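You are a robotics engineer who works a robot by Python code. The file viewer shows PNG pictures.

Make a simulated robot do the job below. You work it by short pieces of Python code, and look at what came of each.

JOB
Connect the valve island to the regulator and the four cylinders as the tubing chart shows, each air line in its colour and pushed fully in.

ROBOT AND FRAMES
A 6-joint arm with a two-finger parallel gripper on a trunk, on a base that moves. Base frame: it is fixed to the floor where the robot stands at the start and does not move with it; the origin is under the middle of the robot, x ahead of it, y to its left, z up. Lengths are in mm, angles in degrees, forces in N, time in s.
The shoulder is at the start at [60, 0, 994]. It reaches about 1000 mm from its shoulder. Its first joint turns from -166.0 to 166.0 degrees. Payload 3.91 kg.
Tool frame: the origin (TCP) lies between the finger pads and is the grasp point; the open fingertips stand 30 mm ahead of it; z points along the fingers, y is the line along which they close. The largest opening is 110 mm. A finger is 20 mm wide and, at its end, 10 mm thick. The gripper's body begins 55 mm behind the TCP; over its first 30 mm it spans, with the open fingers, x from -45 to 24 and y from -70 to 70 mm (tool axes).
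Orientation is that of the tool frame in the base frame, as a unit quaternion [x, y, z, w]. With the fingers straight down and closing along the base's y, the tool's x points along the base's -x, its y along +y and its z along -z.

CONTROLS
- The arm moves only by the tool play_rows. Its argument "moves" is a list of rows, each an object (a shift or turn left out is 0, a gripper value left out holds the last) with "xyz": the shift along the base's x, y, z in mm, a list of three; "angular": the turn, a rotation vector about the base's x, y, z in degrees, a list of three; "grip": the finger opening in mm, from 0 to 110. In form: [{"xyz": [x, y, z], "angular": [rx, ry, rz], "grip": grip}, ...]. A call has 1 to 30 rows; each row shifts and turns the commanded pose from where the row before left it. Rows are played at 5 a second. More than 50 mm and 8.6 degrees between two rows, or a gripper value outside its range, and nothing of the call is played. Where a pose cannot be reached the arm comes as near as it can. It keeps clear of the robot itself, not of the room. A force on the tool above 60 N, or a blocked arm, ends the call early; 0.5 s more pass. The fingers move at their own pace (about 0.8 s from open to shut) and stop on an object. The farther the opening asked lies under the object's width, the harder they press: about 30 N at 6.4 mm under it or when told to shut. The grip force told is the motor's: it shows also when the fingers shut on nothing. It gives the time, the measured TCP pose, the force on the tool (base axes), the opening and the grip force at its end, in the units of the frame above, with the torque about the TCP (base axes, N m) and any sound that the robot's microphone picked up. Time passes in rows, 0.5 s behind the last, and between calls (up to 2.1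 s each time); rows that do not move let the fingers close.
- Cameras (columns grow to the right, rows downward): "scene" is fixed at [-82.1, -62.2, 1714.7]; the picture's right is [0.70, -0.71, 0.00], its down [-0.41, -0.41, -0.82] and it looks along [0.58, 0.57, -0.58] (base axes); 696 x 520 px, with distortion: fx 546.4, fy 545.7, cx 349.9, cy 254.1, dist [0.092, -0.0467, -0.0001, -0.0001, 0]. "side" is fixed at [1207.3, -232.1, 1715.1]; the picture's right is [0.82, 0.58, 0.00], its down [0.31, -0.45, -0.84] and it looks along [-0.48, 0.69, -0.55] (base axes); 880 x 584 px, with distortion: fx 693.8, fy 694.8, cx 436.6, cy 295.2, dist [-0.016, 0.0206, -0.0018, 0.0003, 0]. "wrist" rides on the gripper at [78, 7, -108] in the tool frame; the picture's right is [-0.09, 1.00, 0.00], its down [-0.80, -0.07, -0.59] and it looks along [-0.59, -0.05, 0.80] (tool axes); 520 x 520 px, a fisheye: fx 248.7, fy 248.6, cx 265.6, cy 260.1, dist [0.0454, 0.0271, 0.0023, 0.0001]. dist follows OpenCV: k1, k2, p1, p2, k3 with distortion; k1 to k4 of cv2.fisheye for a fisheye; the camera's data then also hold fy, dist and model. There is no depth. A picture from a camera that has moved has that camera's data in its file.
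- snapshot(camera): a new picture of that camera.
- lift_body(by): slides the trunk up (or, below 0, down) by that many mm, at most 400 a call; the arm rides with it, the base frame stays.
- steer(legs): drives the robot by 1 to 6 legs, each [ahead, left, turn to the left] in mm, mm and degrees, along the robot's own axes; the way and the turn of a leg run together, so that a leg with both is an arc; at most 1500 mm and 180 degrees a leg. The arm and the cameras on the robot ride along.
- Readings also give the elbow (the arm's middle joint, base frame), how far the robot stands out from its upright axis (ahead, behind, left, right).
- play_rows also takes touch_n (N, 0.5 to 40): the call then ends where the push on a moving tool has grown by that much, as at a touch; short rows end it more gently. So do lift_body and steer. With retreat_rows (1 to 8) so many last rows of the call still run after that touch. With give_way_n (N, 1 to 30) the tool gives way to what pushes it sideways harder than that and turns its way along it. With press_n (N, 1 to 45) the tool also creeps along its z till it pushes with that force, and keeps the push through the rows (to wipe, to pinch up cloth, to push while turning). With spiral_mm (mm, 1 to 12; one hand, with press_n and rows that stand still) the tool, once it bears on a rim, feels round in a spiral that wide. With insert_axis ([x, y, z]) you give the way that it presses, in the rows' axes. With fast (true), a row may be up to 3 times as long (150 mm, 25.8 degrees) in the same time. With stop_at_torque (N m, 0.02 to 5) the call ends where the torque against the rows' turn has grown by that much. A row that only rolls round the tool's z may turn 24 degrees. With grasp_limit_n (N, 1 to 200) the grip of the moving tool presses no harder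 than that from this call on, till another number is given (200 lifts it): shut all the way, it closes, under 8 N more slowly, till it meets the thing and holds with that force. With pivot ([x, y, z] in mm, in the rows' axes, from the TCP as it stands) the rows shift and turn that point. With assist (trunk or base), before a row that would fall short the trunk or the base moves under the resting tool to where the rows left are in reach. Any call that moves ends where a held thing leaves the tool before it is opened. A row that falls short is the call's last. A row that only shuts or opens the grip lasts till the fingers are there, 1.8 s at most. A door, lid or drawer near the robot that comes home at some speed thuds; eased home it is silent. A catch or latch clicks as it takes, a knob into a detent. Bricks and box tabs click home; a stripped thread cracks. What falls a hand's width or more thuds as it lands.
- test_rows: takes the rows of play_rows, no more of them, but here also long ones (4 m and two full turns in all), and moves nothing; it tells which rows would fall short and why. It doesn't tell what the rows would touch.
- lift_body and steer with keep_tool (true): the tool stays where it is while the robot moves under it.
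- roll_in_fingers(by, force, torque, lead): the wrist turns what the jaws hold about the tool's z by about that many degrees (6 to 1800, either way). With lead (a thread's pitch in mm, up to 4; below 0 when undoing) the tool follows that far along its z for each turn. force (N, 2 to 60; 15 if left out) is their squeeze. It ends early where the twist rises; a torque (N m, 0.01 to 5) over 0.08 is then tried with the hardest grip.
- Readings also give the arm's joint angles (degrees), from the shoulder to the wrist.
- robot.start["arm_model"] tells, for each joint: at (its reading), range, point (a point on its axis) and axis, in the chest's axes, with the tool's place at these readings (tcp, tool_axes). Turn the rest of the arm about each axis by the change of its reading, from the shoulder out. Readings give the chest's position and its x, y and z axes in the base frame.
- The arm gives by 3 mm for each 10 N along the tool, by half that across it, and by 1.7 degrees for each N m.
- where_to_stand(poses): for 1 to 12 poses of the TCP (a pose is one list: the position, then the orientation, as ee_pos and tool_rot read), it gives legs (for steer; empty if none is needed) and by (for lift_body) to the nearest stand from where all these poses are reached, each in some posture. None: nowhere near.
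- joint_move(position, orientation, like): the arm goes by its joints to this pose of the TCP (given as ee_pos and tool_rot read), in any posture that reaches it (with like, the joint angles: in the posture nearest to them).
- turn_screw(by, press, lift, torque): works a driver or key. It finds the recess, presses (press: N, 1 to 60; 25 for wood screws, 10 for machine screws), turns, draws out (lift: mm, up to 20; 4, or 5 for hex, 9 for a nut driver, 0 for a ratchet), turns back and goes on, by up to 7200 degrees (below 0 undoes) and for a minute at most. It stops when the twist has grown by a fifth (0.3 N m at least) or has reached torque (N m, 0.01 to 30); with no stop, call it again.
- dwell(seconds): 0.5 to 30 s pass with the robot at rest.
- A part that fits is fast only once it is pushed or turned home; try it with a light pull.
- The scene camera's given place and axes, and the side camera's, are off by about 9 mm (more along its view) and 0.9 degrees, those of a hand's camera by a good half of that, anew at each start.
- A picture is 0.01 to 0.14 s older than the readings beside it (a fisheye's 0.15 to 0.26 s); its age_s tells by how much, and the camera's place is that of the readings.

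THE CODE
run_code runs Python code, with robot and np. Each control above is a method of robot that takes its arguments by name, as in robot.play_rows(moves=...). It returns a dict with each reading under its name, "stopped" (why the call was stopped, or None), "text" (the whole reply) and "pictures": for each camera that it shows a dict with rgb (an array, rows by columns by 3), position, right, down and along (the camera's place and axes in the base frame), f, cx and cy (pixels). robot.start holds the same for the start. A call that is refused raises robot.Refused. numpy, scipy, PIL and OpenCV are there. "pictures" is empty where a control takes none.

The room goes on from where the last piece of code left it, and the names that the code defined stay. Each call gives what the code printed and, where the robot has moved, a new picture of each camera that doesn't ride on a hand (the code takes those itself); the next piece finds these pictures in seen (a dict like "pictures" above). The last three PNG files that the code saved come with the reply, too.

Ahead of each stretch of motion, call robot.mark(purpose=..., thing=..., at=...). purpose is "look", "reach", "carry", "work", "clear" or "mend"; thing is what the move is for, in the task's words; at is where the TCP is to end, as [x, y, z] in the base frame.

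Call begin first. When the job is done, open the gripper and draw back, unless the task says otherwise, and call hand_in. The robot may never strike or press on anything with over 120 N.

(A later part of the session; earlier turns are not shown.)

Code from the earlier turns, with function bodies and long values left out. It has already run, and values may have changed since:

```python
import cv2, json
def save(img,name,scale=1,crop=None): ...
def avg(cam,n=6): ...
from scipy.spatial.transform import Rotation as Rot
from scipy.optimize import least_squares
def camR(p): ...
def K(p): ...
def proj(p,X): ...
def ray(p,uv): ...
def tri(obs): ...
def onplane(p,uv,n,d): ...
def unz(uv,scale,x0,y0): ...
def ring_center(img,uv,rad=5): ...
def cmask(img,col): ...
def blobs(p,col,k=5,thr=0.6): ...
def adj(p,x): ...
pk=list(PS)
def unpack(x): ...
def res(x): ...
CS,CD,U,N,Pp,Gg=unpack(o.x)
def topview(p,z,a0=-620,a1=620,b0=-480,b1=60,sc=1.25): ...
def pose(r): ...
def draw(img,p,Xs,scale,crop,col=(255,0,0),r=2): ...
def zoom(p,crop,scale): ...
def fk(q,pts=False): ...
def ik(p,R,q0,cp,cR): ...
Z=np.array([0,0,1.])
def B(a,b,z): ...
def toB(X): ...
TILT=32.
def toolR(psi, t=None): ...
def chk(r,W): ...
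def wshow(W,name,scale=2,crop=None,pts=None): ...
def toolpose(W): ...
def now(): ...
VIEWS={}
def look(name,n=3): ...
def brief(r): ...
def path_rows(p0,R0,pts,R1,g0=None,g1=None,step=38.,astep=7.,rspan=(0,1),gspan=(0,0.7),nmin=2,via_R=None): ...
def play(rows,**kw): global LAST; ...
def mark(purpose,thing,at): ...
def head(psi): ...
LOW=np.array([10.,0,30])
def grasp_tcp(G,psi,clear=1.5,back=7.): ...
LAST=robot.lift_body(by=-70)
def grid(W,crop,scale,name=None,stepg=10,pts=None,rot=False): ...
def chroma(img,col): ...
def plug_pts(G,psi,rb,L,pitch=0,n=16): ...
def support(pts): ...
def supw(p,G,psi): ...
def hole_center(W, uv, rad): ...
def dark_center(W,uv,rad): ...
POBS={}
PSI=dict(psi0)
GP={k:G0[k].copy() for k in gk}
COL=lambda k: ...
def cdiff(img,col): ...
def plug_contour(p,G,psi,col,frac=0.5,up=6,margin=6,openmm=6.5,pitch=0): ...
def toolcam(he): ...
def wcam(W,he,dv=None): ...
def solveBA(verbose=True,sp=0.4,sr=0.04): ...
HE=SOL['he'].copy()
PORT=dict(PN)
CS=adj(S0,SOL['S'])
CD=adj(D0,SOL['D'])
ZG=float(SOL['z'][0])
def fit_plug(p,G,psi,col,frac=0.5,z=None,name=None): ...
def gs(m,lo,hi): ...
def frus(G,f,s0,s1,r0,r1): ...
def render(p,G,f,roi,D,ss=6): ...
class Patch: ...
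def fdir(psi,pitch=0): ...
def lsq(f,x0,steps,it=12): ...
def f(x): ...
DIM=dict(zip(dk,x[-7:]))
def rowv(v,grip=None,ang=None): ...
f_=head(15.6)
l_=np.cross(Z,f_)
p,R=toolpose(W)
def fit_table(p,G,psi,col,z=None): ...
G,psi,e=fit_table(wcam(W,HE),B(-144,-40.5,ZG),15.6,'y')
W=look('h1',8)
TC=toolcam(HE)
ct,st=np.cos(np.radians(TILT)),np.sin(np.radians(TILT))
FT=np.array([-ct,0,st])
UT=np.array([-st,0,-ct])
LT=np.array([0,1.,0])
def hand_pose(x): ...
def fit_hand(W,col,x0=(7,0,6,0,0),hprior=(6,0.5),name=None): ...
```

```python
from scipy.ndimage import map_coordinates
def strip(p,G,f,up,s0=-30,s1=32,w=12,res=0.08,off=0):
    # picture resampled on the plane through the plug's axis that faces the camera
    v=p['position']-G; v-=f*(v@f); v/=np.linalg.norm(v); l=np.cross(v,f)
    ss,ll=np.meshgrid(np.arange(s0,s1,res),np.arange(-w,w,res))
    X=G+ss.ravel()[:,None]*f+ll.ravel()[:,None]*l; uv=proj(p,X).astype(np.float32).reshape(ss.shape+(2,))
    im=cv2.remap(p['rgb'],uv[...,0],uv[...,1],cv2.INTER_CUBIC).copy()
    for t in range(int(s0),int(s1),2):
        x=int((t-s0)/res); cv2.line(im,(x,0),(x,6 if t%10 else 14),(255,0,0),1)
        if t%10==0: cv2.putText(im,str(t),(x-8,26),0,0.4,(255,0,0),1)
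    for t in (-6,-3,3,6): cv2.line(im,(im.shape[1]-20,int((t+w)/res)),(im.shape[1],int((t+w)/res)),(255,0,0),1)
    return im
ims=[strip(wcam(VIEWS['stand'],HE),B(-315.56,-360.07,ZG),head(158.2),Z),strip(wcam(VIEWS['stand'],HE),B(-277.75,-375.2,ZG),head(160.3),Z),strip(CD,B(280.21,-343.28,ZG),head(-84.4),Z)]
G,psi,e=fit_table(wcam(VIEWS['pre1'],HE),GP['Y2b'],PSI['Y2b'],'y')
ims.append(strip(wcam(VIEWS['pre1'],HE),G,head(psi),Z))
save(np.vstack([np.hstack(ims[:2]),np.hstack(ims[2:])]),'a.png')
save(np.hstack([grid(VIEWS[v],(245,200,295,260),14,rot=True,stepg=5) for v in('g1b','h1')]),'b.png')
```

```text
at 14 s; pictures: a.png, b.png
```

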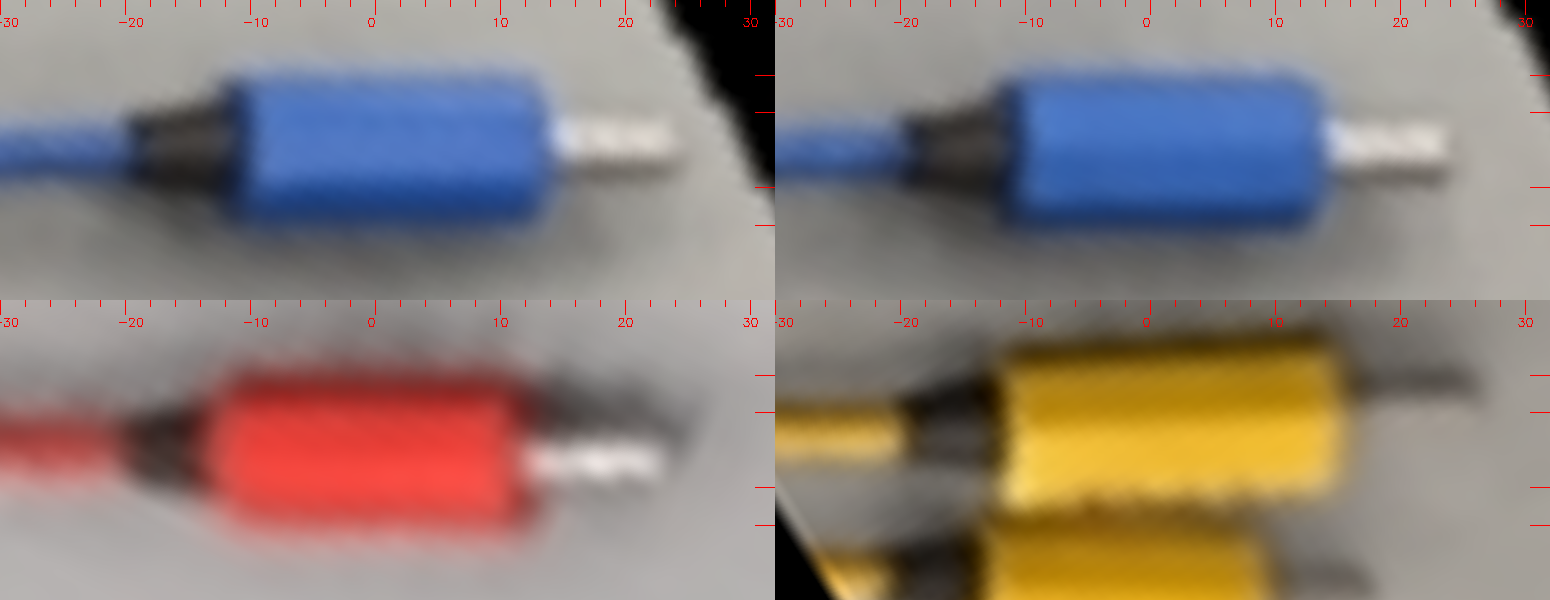

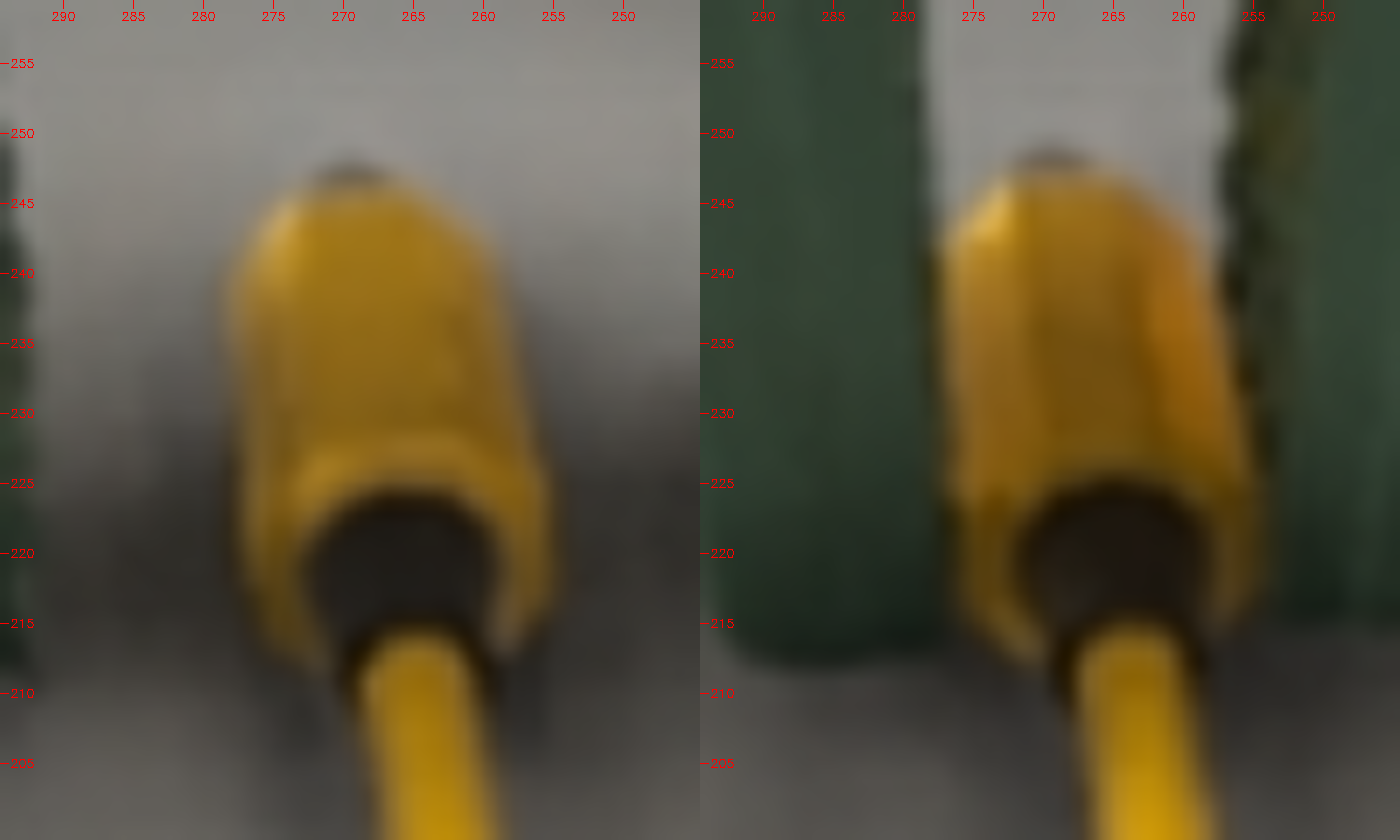

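```python
STIP=24.
def ins_pose(port,x,stand):
    G,f=hand_pose(x); R=toolR(0); v=R@f
    ax=np.cross(v,N); R=Rot.from_rotvec(ax/max(np.linalg.norm(ax),1e-9)*np.arccos(np.clip(v@N,-1,1))).as_matrix()@R
    return PORT[port]-stand*N-R@(G+STIP*f),R
xh=np.array([8.5,-0.2,6.3,0.2,1.0])
pi_,Ri=ins_pose('V3B',xh,16); p,R=now()
mark('carry','yellow air line to V3 B',pi_+28*N)
rows=path_rows(p,R,[p+22*Z-8*N+4*U,(p+pi_)/2+22*Z-22*N,pi_-10*N-12*U,pi_],Ri,step=30,rspan=(0.1,0.8)); print(len(rows))
play(rows); W=look('i1',8); p,R=toolpose(W); print(toB(p)-toB(pi_),np.degrees(Rot.from_matrix(R@Ri.T).as_rotvec()))
print(fit_hand(W,'y',x0=xh,name='a.png'))
wshow(wcam(W,HE),'b.png',3,(0,60,520,360),np.array(list(PORT.values())))
```

```text
9
t 15.9 stopped None F(a,b,z) [-0.2  -0.03 -0.2 ] T [0.01, 0.01, 0.01] grip 11.5 29.9 q [-6. 41. 76. -6. 32. 10.]
    joints allow a turn about the tool's z of : [160.0, -180.0]
[2.4  2.11 0.21] [ 0.25 -0.18  0.08]
(array([ 8.79, -0.18,  6.02,  1.21,  1.33]), array([0.95, 0.07, 0.49, 0.17, 0.39]), 0.11198447468430704)
at 16 s; pictures: scene, side, a.png, b.png
```

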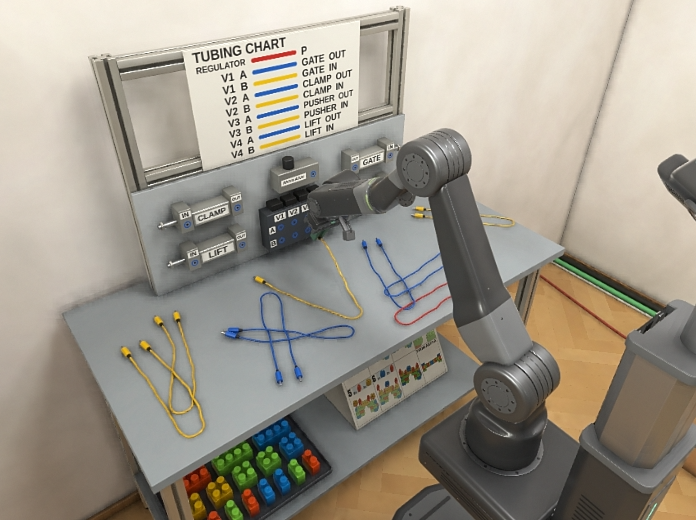

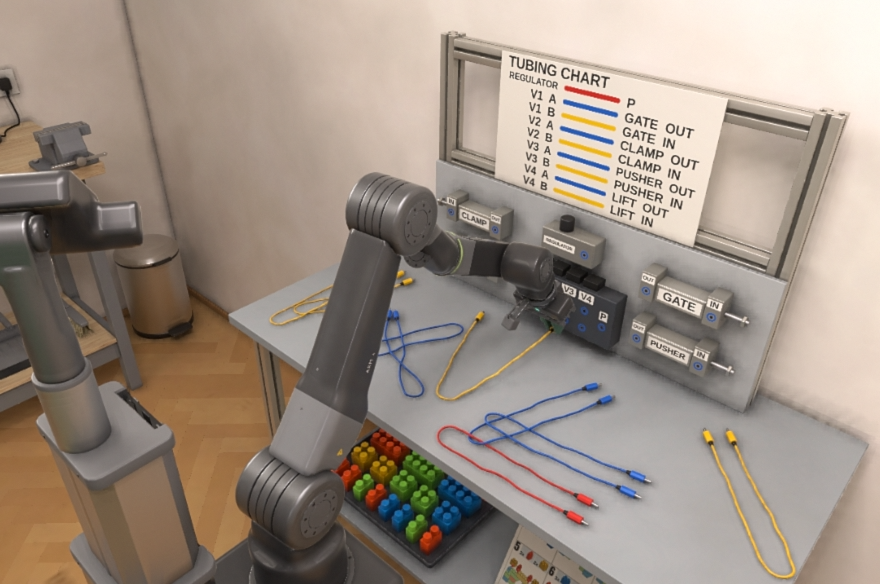

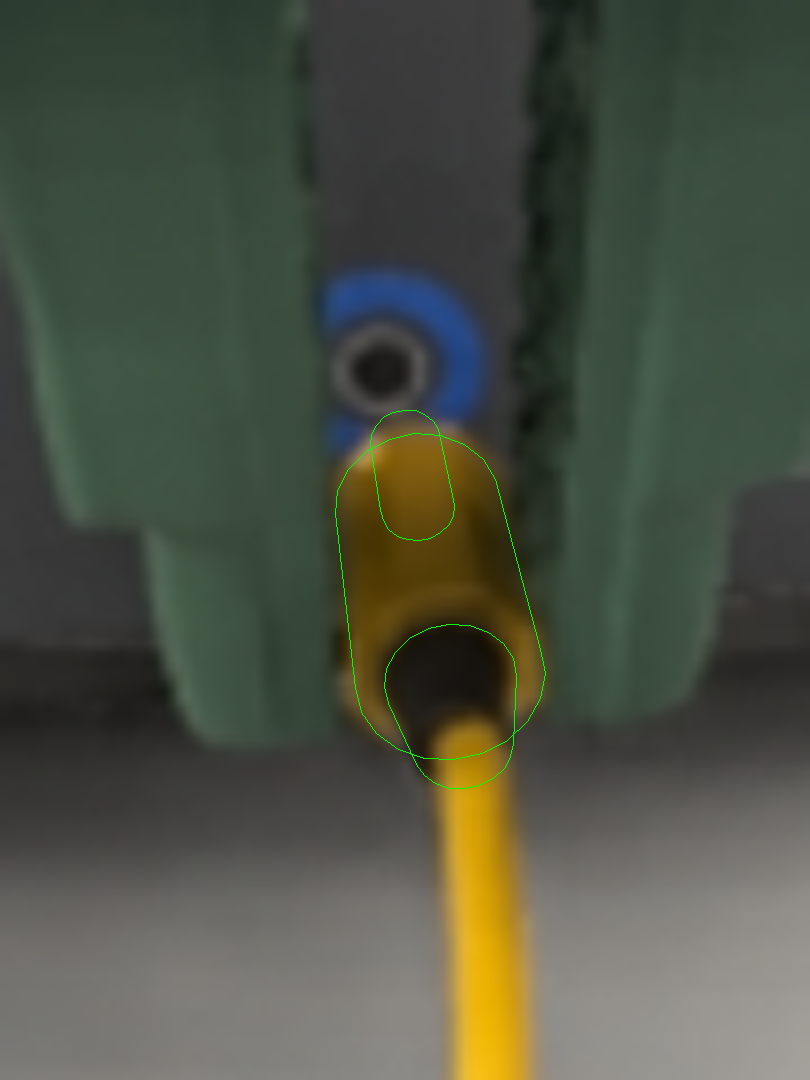

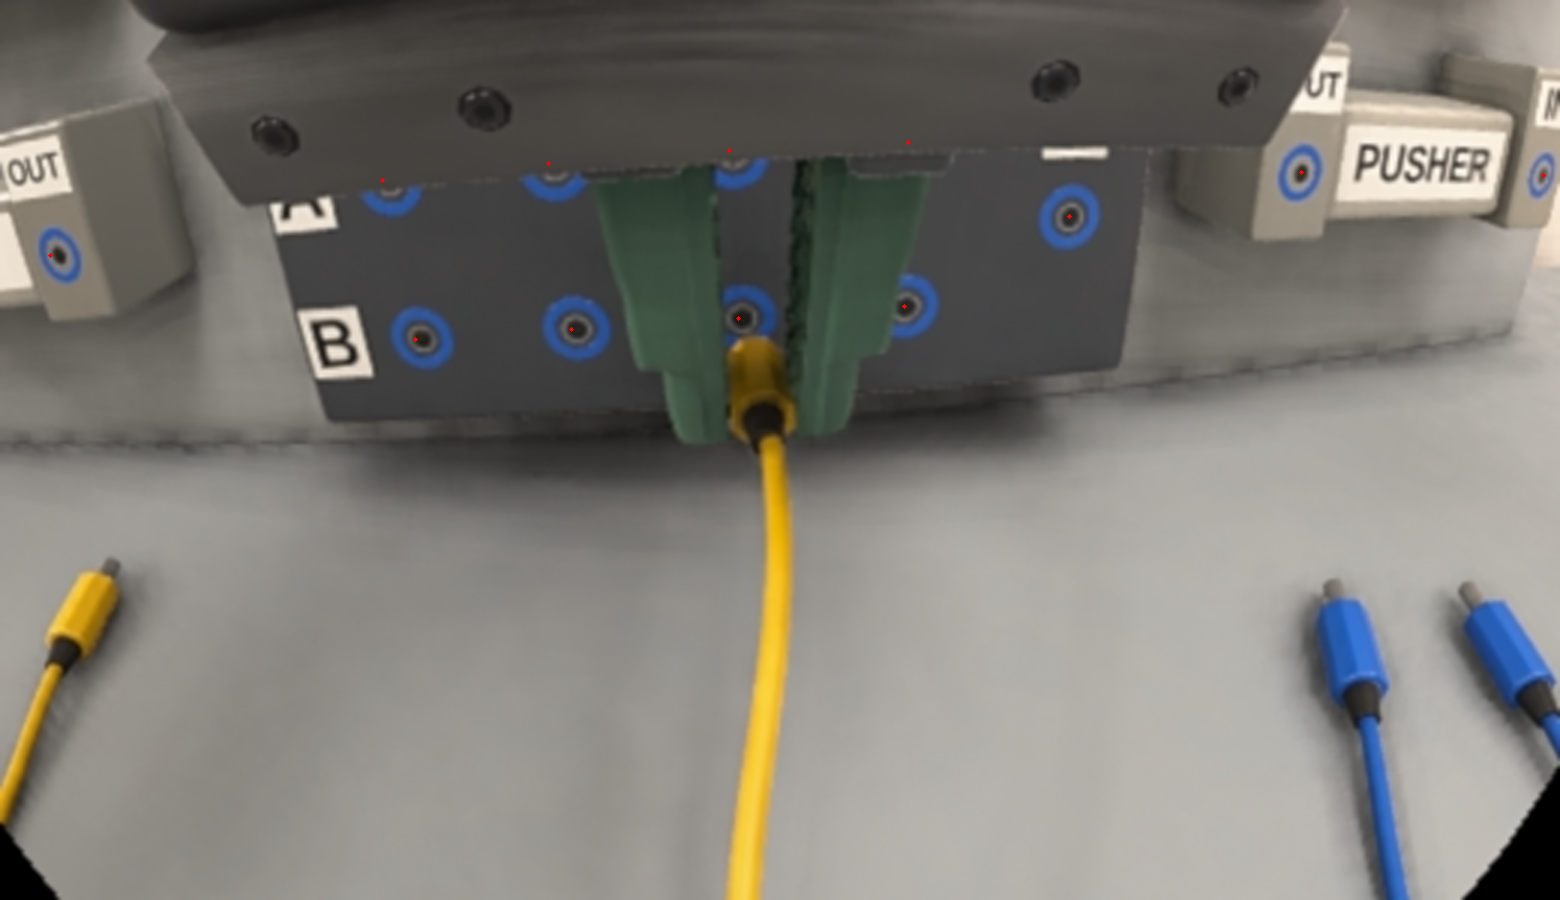

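```python
def port_obs(W,names=None,he=None,dv=None):
    c=wcam(W,HE if he is None else he,dv); out={}
    g=W['rgb'].astype(np.float32).mean(2); ch=cdiff(W['rgb'],'b')
    for k in (names or pk):
        P=PORT[k]; uv=proj(c,P)[0]
        if not(8<uv[0]<511 and 8<uv[1]<511): continue
        t=np.arange(24)*np.pi/12; circ=lambda r:proj(c,P+r*(np.outer(np.cos(t),U)+np.outer(np.sin(t),Z)))-uv
        c0,c1,c2,c3=circ(1.2),circ(3.5),circ(6.8),circ(2.4)
        rad=np.linalg.norm(circ(2.7),axis=1)
        if rad.min()<0.9: continue
        sm=lambda im,o,cc:map_coordinates(im,[o[1]+cc[:,1],o[0]+cc[:,0]],order=1)
        best=None
        for dx in np.arange(-6,6.1,.5):
            for dy in np.arange(-6,6.1,.5):
                o_=uv+[dx,dy]; sc=np.percentile(sm(g,o_,c1),20)-sm(g,o_,c0).mean()+0.25*np.clip(sm(ch,o_,c2),0,60).mean()
                if best is None or sc>best[0]: best=(sc,o_)
        o_=best[1]; con=np.percentile(sm(g,o_,c1),15)-sm(g,o_,c0).mean(); blue=(sm(ch,o_,c2)>25).mean()
        if con<12 or blue<0.3: continue
        for it in range(6):   # centroid of the dark hole
            R_=int(rad.max()*1.5+2); x0,y0=int(round(o_[0]))-R_,int(round(o_[1]))-R_
            if x0<0 or y0<0 or x0+2*R_+1>520: break
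            sub=cv2.resize(g[y0:y0+2*R_+1,x0:x0+2*R_+1],None,fx=5,fy=5,interpolation=cv2.INTER_CUBIC)
            yy,xx=np.mgrid[:sub.shape[0],:sub.shape[1]]; xx=(xx+.5)/5-.5+x0; yy=(yy+.5)/5-.5+y0
            m=np.zeros(sub.shape,np.uint8); cv2.fillConvexPoly(m,np.round((o_+circ(3.2)-[x0,y0]+.5)*5-.5).astype(np.int32),1)
            lo=sub[m>0].min(); hi=np.median(sm(g,o_,c1)); w=np.clip((lo+0.6*(hi-lo)-sub)/(0.3*(hi-lo)),0,1)*m
            o_=np.array([(w*xx).sum(),(w*yy).sum()])/w.sum()
        out[k]=o_
    return out
def pnp(W,obs,main=None):
    ks=list(obs); X=np.array([PORT[k] for k in ks]); uv=np.array([obs[k] for k in ks]); w=np.array([[1/0.12 if k==main else 1/0.35] for k in ks])
    f=lambda dv:np.r_[((proj(wcam(W,HE,dv),X)-uv)*w).ravel(),dv[:3]/1.2,dv[3:]/0.12]
    so=least_squares(f,np.zeros(6),loss='soft_l1',f_scale=2); dv=so.x; p,R=toolpose(W)
    return p+dv[:3],Rot.from_rotvec(np.radians(dv[3:])).as_matrix()@R,dv,{k:e.round(2) for k,e in zip(ks,proj(wcam(W,HE,dv),X)-uv)}
ob=port_obs(W); print(ob)
pv,Rv,dv,er=pnp(W,ob,'V3B'); print(dv,er, toB(pv), toB(pv-dv[:3]), toB(LAST['ee_pos']), toB(pi_))
for k,uv in ob.items(): POBS[('i1',k)]=uv
for xx in (xh,[8.79,-0.18,6.02,1.21,1.33]):
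    G,f=hand_pose(xx); print('tip to hole',toB(PORT['V3B'])-toB(pv+Rv@(G+STIP*f)),[(Rv@f)@U,(Rv@f)[2]])
save(np.hstack([grid(VIEWS[v],(245,200,295,265),14,rot=True,stepg=5) for v in('h1','i1')]),'b.png')
```

```text
{'LIFT OUT': array([499.71, 274.23]), 'PUSHER OUT': array([ 85.74, 301.64]), 'P': array([162.76, 286.99]), 'V1B': array([378.72, 246.45]), 'V2B': array([327.16, 249.62]), 'V3B': array([272.1 , 253.23]), 'V4B': array([217.66, 257.06])}
[-1.06 -1.54  0.85  0.02  0.04  0.12] {'LIFT OUT': array([ 0.14, -0.21]), 'PUSHER OUT': array([ 0.16, -0.12]), 'P': array([-0.01, -0.22]), 'V1B': array([0.23, 0.03]), 'V2B': array([0.13, 0.08]), 'V3B': array([-0.03,  0.05]), 'V4B': array([-0.22, -0.  ])} [  5.25 -52.1  906.34] [  6.09 -50.43 905.49] [  5.27 -50.05 903.8 ] [  3.7  -52.54 905.28]
tip to hole [-1.46 15.43 -1.25] [np.float64(-0.00343761324434136), np.float64(0.004865863198781017)]
tip to hole [-1.02 15.15 -1.1 ] [np.float64(-0.02106893903898783), np.float64(0.01059669660763767)]
at 16 s; pictures: b.png
```

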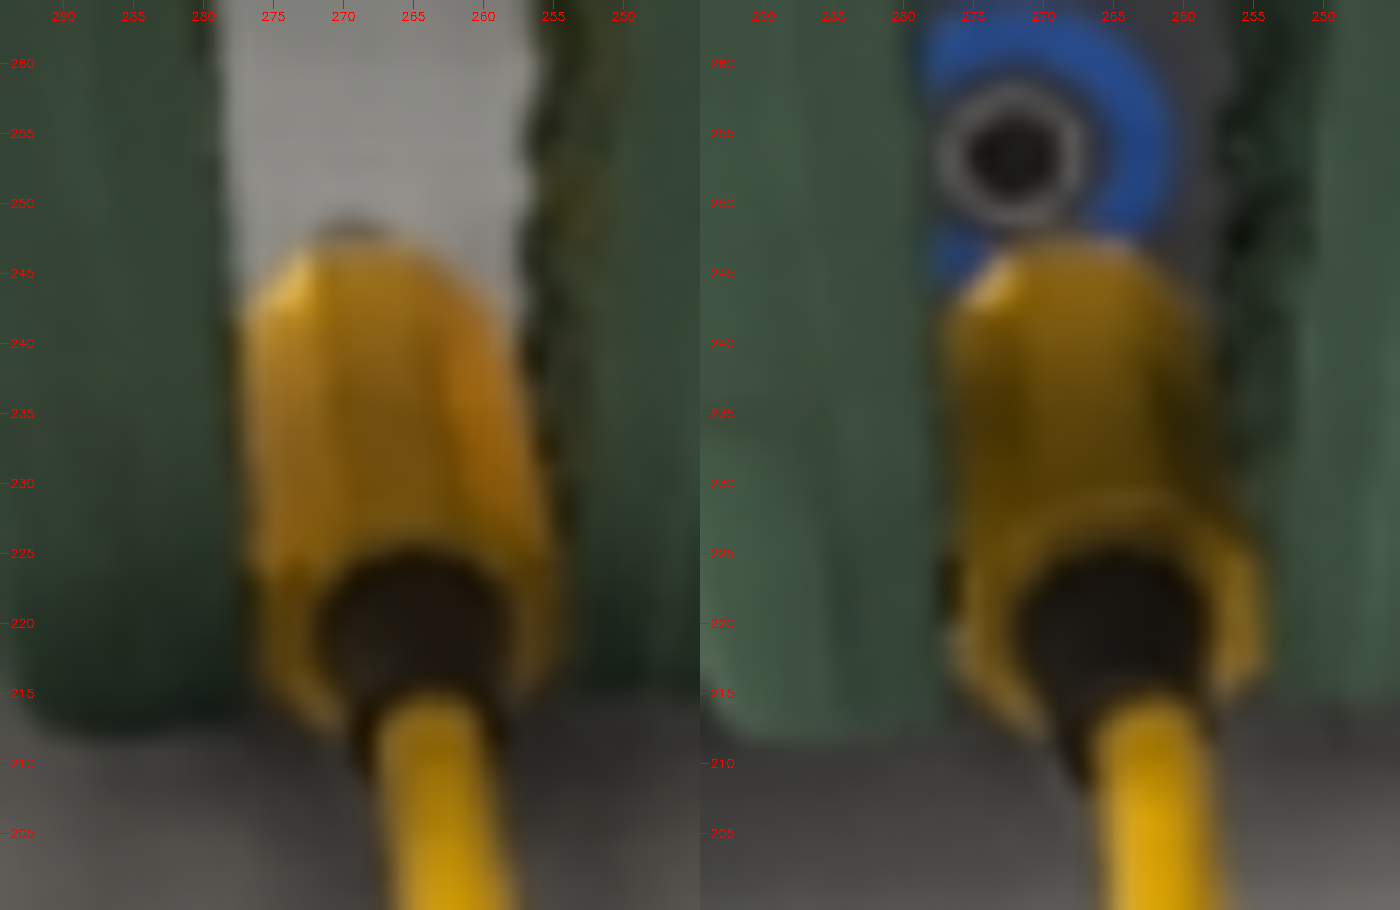

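```python
def hand_point(uv,s_):
    d=ray(TC,uv)[0]; o_=TC['position']-LOW; t=(s_-o_@FT)/(d@FT); X=o_+t*d; return X@LT,X@UT,np.degrees(np.arcsin(-d@UT))
for nm,uv,s_ in [('tip open',(269.4,248.1),32.4),('tip shut',(269.3,249.0),32.5),('front open',(268.5,246.3),20.4),('boot open',(265.6,224.8),-3.6),('boot shut',(264.9,225.4),-3.5)]: print(nm,hand_point(uv,s_))
d=np.array([-1.4,15.4,-1.2]); vB=lambda a,b,z:a*U+b*N+z*Z
mark('work','push yellow air line into V3 B',pv+vB(d[0],d[1]+12,d[2]))
rows=[rowv(vB(d[0]/2,5,d[2]/2))]*2+[rowv(3*N)]+[rowv(2*N)]*9
play(rows,touch_n=5); W=look('i1b',4); ob=port_obs(W); p2,R2,dv,er=pnp(W,ob); print(list(ob),dv,'moved',toB(p2)-toB(pv))
grid(W,(225,190,315,290),9,'a.png',rot=True)
```

```text
tip open (np.float64(0.13607627038393755), np.float64(8.236281968582594), np.float64(24.201493212664897))
tip shut (np.float64(0.029031396068823767), np.float64(8.866679337947534), np.float64(23.995709226325214))
front open (np.float64(0.07580782788009355), np.float64(12.326226678748382), np.float64(24.6267946968773))
boot open (np.float64(0.09869678355311073), np.float64(10.034484717001199), np.float64(29.602899728763234))
boot shut (np.float64(-0.31329922079045147), np.float64(10.328134099391646), np.float64(29.473205714603445))
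t 18.4 stopped stopped in row 10: the force on the tool changed by as much as was asked; the commanded pose now lies on the row's line, as far along as the tool got F(a,b,z) [-1.24  1.75  0.  ] T [0.08, 0.05, 0.02] grip 11.5 30.4 q [-6. 43. 72. -5. 34.  9.]
    joints allow a turn about the tool's z of : [160.0, -180.0]
    stopped in row 10 : the force on the tool changed by as much as was asked; the commanded pose now lies on the row's line, as far along as the tool got
['PUSHER OUT', 'P', 'V1A', 'V2A', 'V3A', 'V1B', 'V2B', 'V4B'] [-0.35 -0.47 -0.74 -0.04  0.17  0.04] moved [-1.22 21.65 -1.22]
at 18 s; pictures: scene, side, a.png
```

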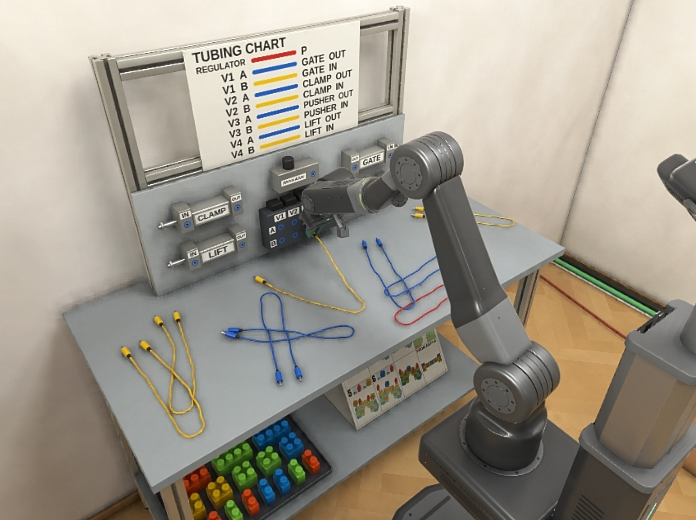

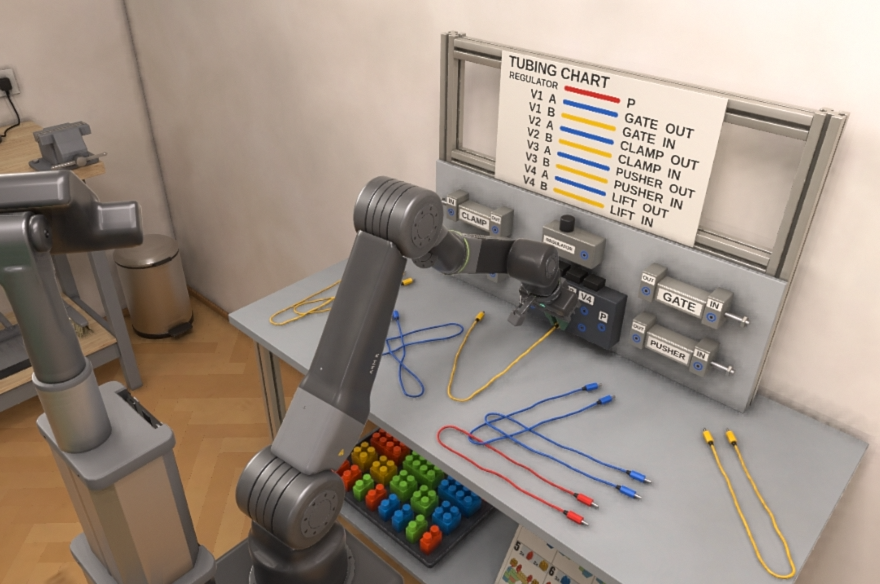

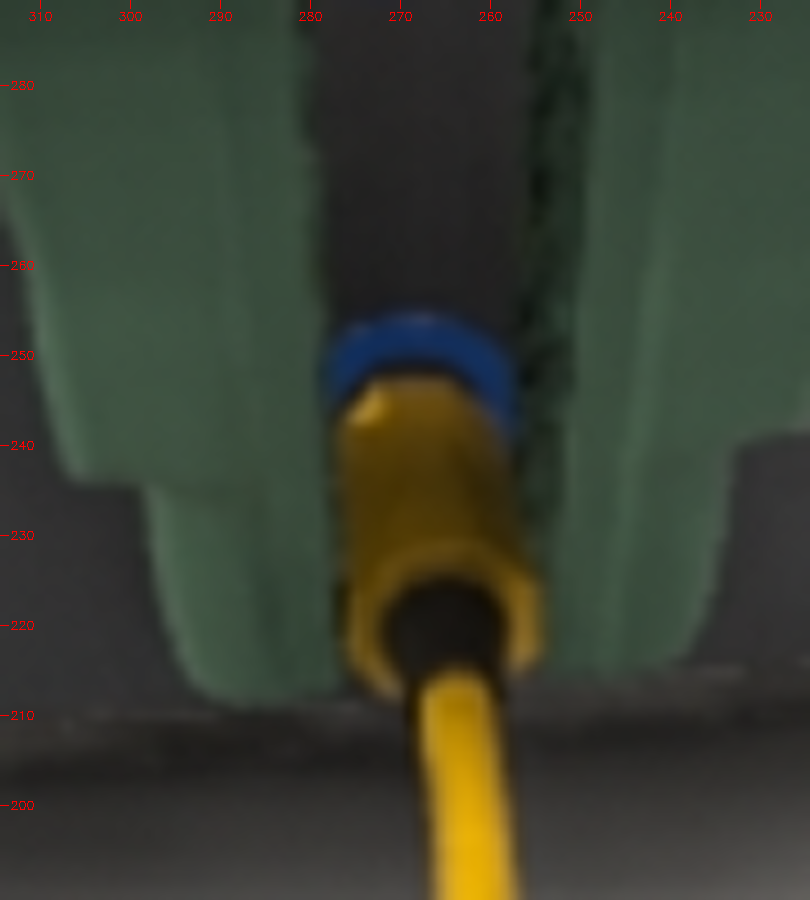

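```python
r=play([rowv([0,0,0])]*7,press_n=24,insert_axis=[float(v) for v in N]); print(r['text'])
W=look('i1c',4); ob=port_obs(W); p3,R3,dv,er=pnp(W,ob); print(list(ob),dv,'moved',toB(p3)-toB(pv),np.degrees(Rot.from_matrix(R3@Rv.T).as_rotvec()))
G,f=hand_pose(xh); print('tip depth',toB(p3+R3@(G+STIP*f))-toB(PORT['V3B']))
grid(W,(225,190,315,290),9,'a.png',rot=True)
grid(avg('side',4),(520,290,610,360),12,'b.png')
```

```text
t 20.0 stopped None F(a,b,z) [ -1.85 -22.83   1.6 ] T [-0.33, 0.14, 0.05] grip 11.5 30.4 q [-5. 45. 69. -4. 37.  8.]
    mean force : [-4.11, -13.39, 2.34]
    joints allow a turn about the tool's z of : [160.0, -180.0]
    heard : snap
t: 20.0
ee_pos: [736.7, 896.2, 903.0]
tool_rot: [-0.638, 0.725, 0.172, 0.194]
contact_force: [-4.8, -22.4, 1.6]
mean force: [-4.11, -13.39, 2.34]
torque: [-0.33, 0.14, 0.05]
grip_width: 11.5
gripper_force: 30.4
joint angles: [-5.3, 44.6, 0.0, 68.7, -4.3, 36.8, 8.2]
elbow: [648.2, 484.8, 1263.0]
joints allow a turn about the tool's z of: [160.0, -180.0]
trunk travel left (down, up): [-339.0, 201.0]
robot x, y, heading: [630.8, 158.5, 82.7]
stands out: [769.0, 280.0, 280.0, 280.0]
chest position: [631.7, 158.0, 924.1]
chest axes: [[0.1273, 0.9919, 0.0008], [-0.9919, 0.1273, -0.0004], [-0.0005, -0.0007, 1.0]]
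heard: snap
['PUSHER OUT', 'P', 'V1A', 'V2A', 'V3A', 'V4A', 'V1B', 'V2B', 'V4B'] [-0.5  -0.9  -0.86 -0.04  0.02 -0.04] moved [-1.29 28.23 -0.88] [-1.13  0.28  0.12]
tip depth [ 0.03 12.29 -0.42]
at 20 s; pictures: scene, side, a.png, b.png
```

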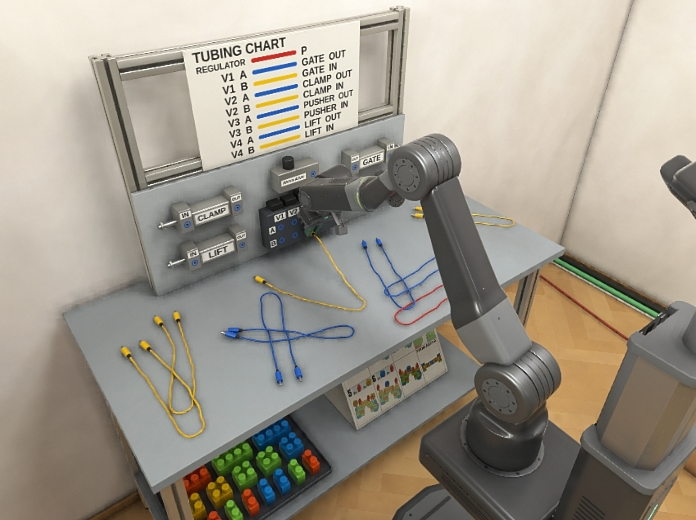

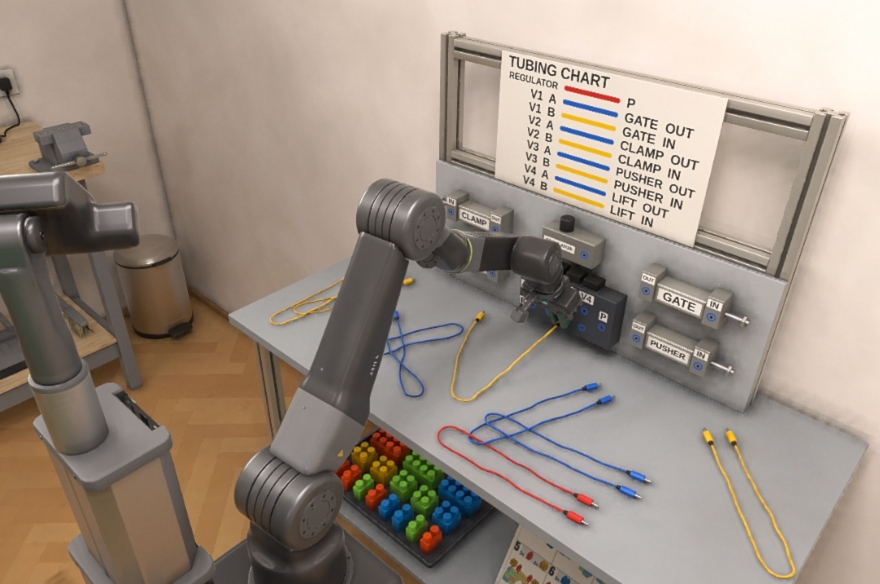

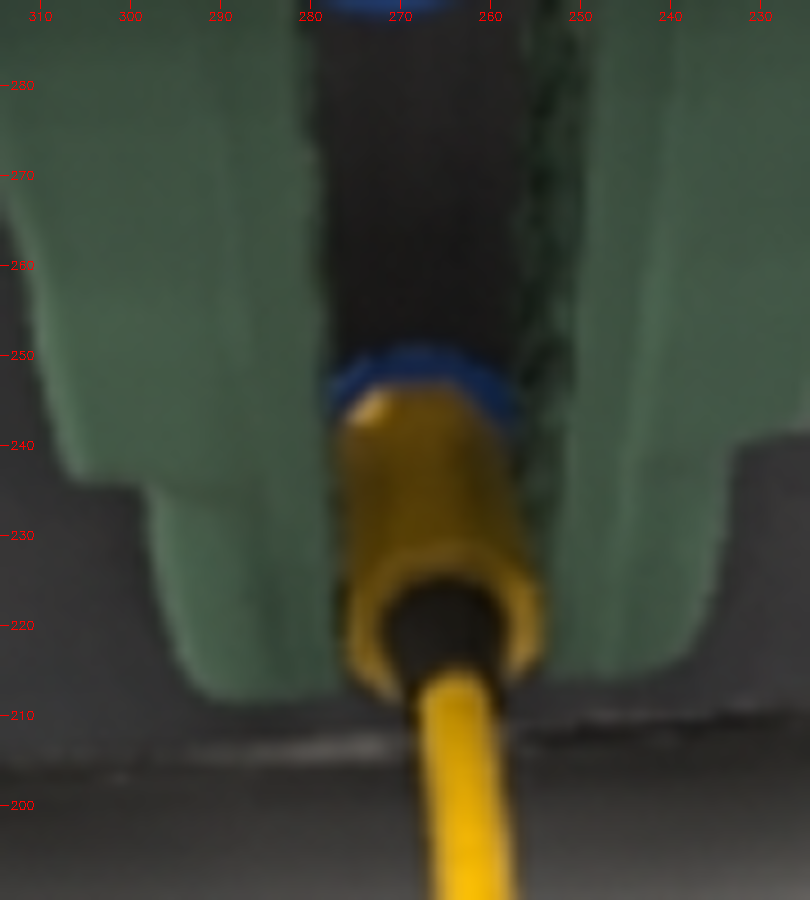

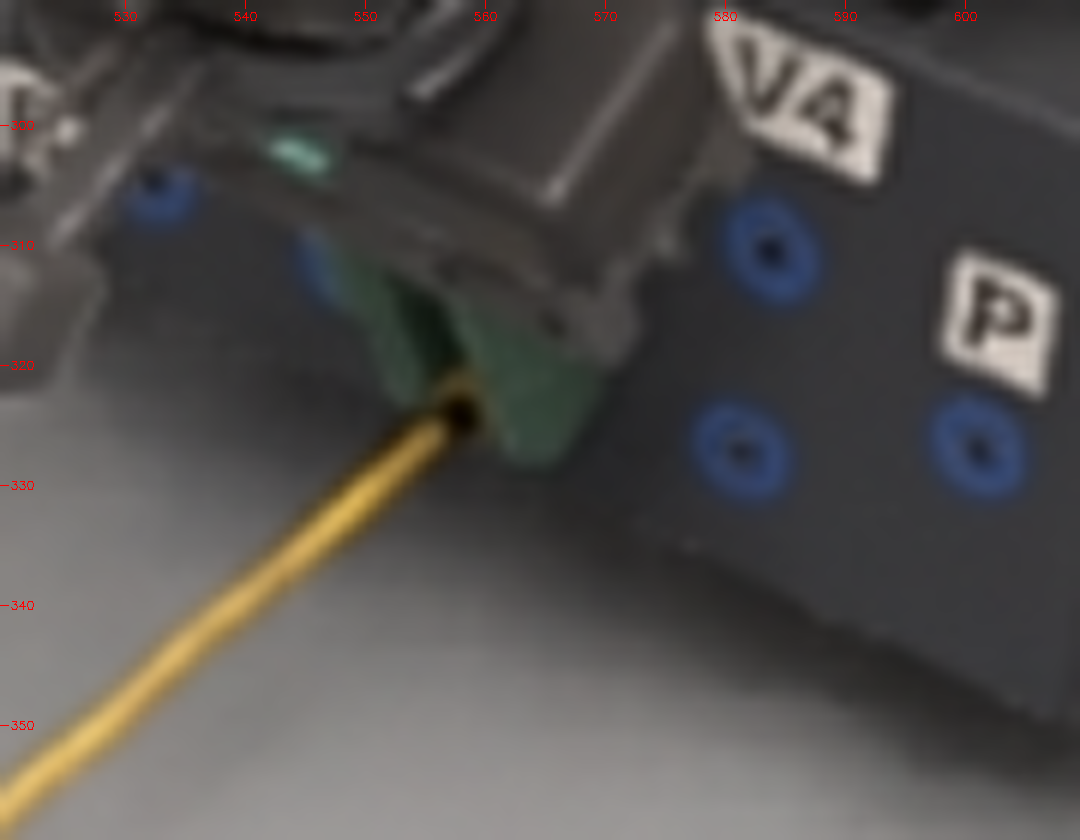

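```python
mark('work','light pull on yellow air line in V3 B',p3-1*N)
r=play([rowv(-1.5*N)]*2); F=np.dot(r['contact_force'],N)
k_=3/max(F+22.8,5); need=float(np.clip((6-F)*k_,0,5)); print(k_,need)
r=play([rowv(-need/2*N)]*2+[rowv([0,0,0])]*2)
W=look('i1d',4); ob=port_obs(W); p4,R4,dv,er=pnp(W,ob); print('tip depth',toB(p4+R4@(G+STIP*f))-toB(PORT['V3B']))
grid(W,(225,190,315,290),9,'a.png',rot=True)
```

```text
t 20.6 stopped None F(a,b,z) [ -4.52 -16.33   2.5 ] T [-0.31, 0.11, 0.06] grip 11.5 30.1 q [-5. 44. 69. -4. 36.  8.]
    joints allow a turn about the tool's z of : [160.0, -180.0]
0.4633483274108133 5.0
t 21.5 stopped None F(a,b,z) [-1.96 -3.48  1.1 ] T [-0.12, 0.1, 0.01] grip 11.5 30.0 q [-5. 44. 70. -5. 35.  9.]
    mean force : [-2.56, -4.67, 0.62]
    joints allow a turn about the tool's z of : [160.0, -180.0]
tip depth [-0.01 12.31 -0.25]
at 22 s; pictures: scene, side, a.png
```

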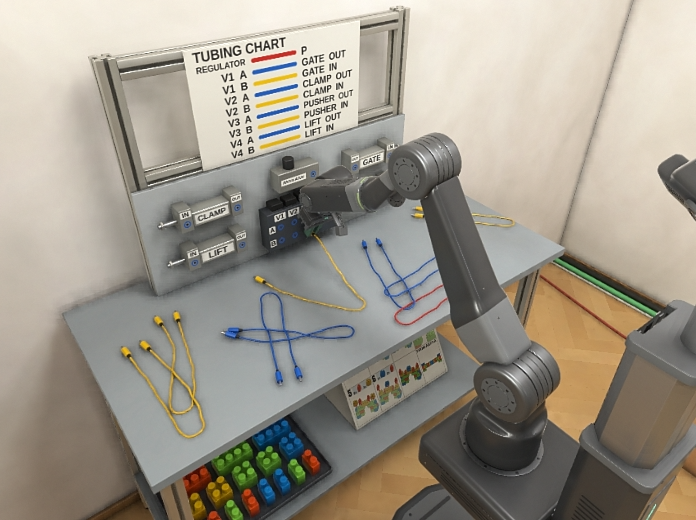

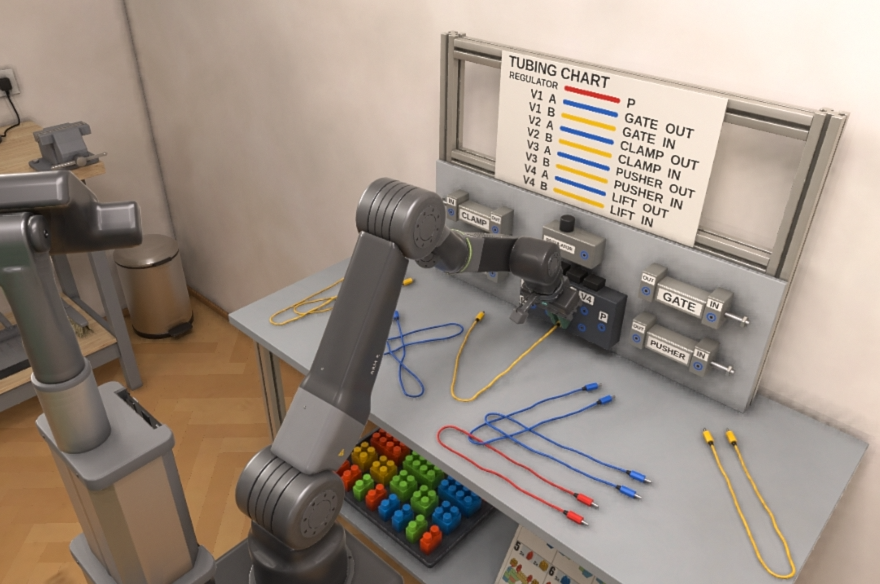

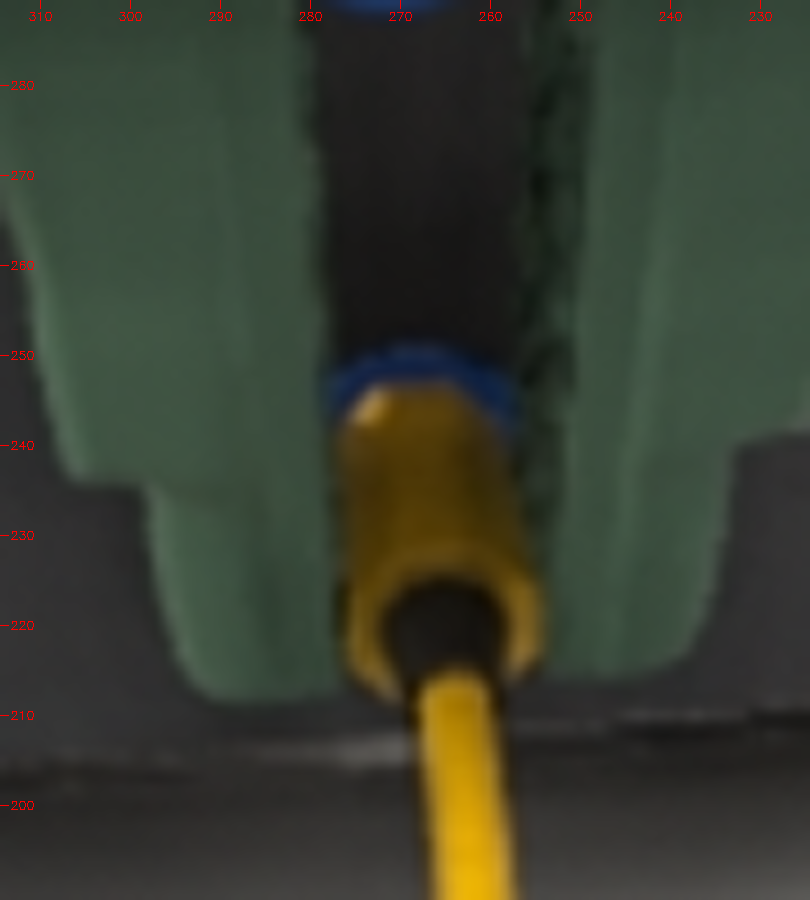

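```python
r=play([rowv(-1.8*N)]*2+[rowv([0,0,0])]*2)
W=look('i1e',4); ob=port_obs(W); p4,R4,dv,er=pnp(W,ob); print('tip depth',toB(p4+R4@(G+STIP*f))-toB(PORT['V3B']))
S=avg('scene',4); D=avg('side',4)
def cur(cam,ref):
    q=dict(ref); q['rgb']=cam['rgb']; return q
print(fit_table(cur(S,CS),GP['Y3a'],PSI['Y3a'],'y'),fit_table(cur(D,CD),GP['Y3a'],PSI['Y3a'],'y'),GP['Y3a'])
save(np.vstack([topview(cur(S,CS),ZG-4),topview(cur(D,CD),ZG-4)]),'a.png')
```

```text
t 22.4 stopped None F(a,b,z) [-2.3   3.73  0.4 ] T [0.1, 0.07, 0.1] grip 11.5 30.2 q [-5. 44. 70. -5. 34.  8.]
    mean force : [-2.94, 4.91, 1.05]
    joints allow a turn about the tool's z of : [160.0, -180.0]
tip depth [-0.05 12.23 -0.15]
(array([545.7 , 889.17, 827.79]), 20.09746784311976, 0.06122920210095696) (array([550.39, 889.69, 827.79]), 12.958300205062574, 0.055635761024202667) [547.39 894.38 827.79]
at 22 s; pictures: scene, side, a.png
```

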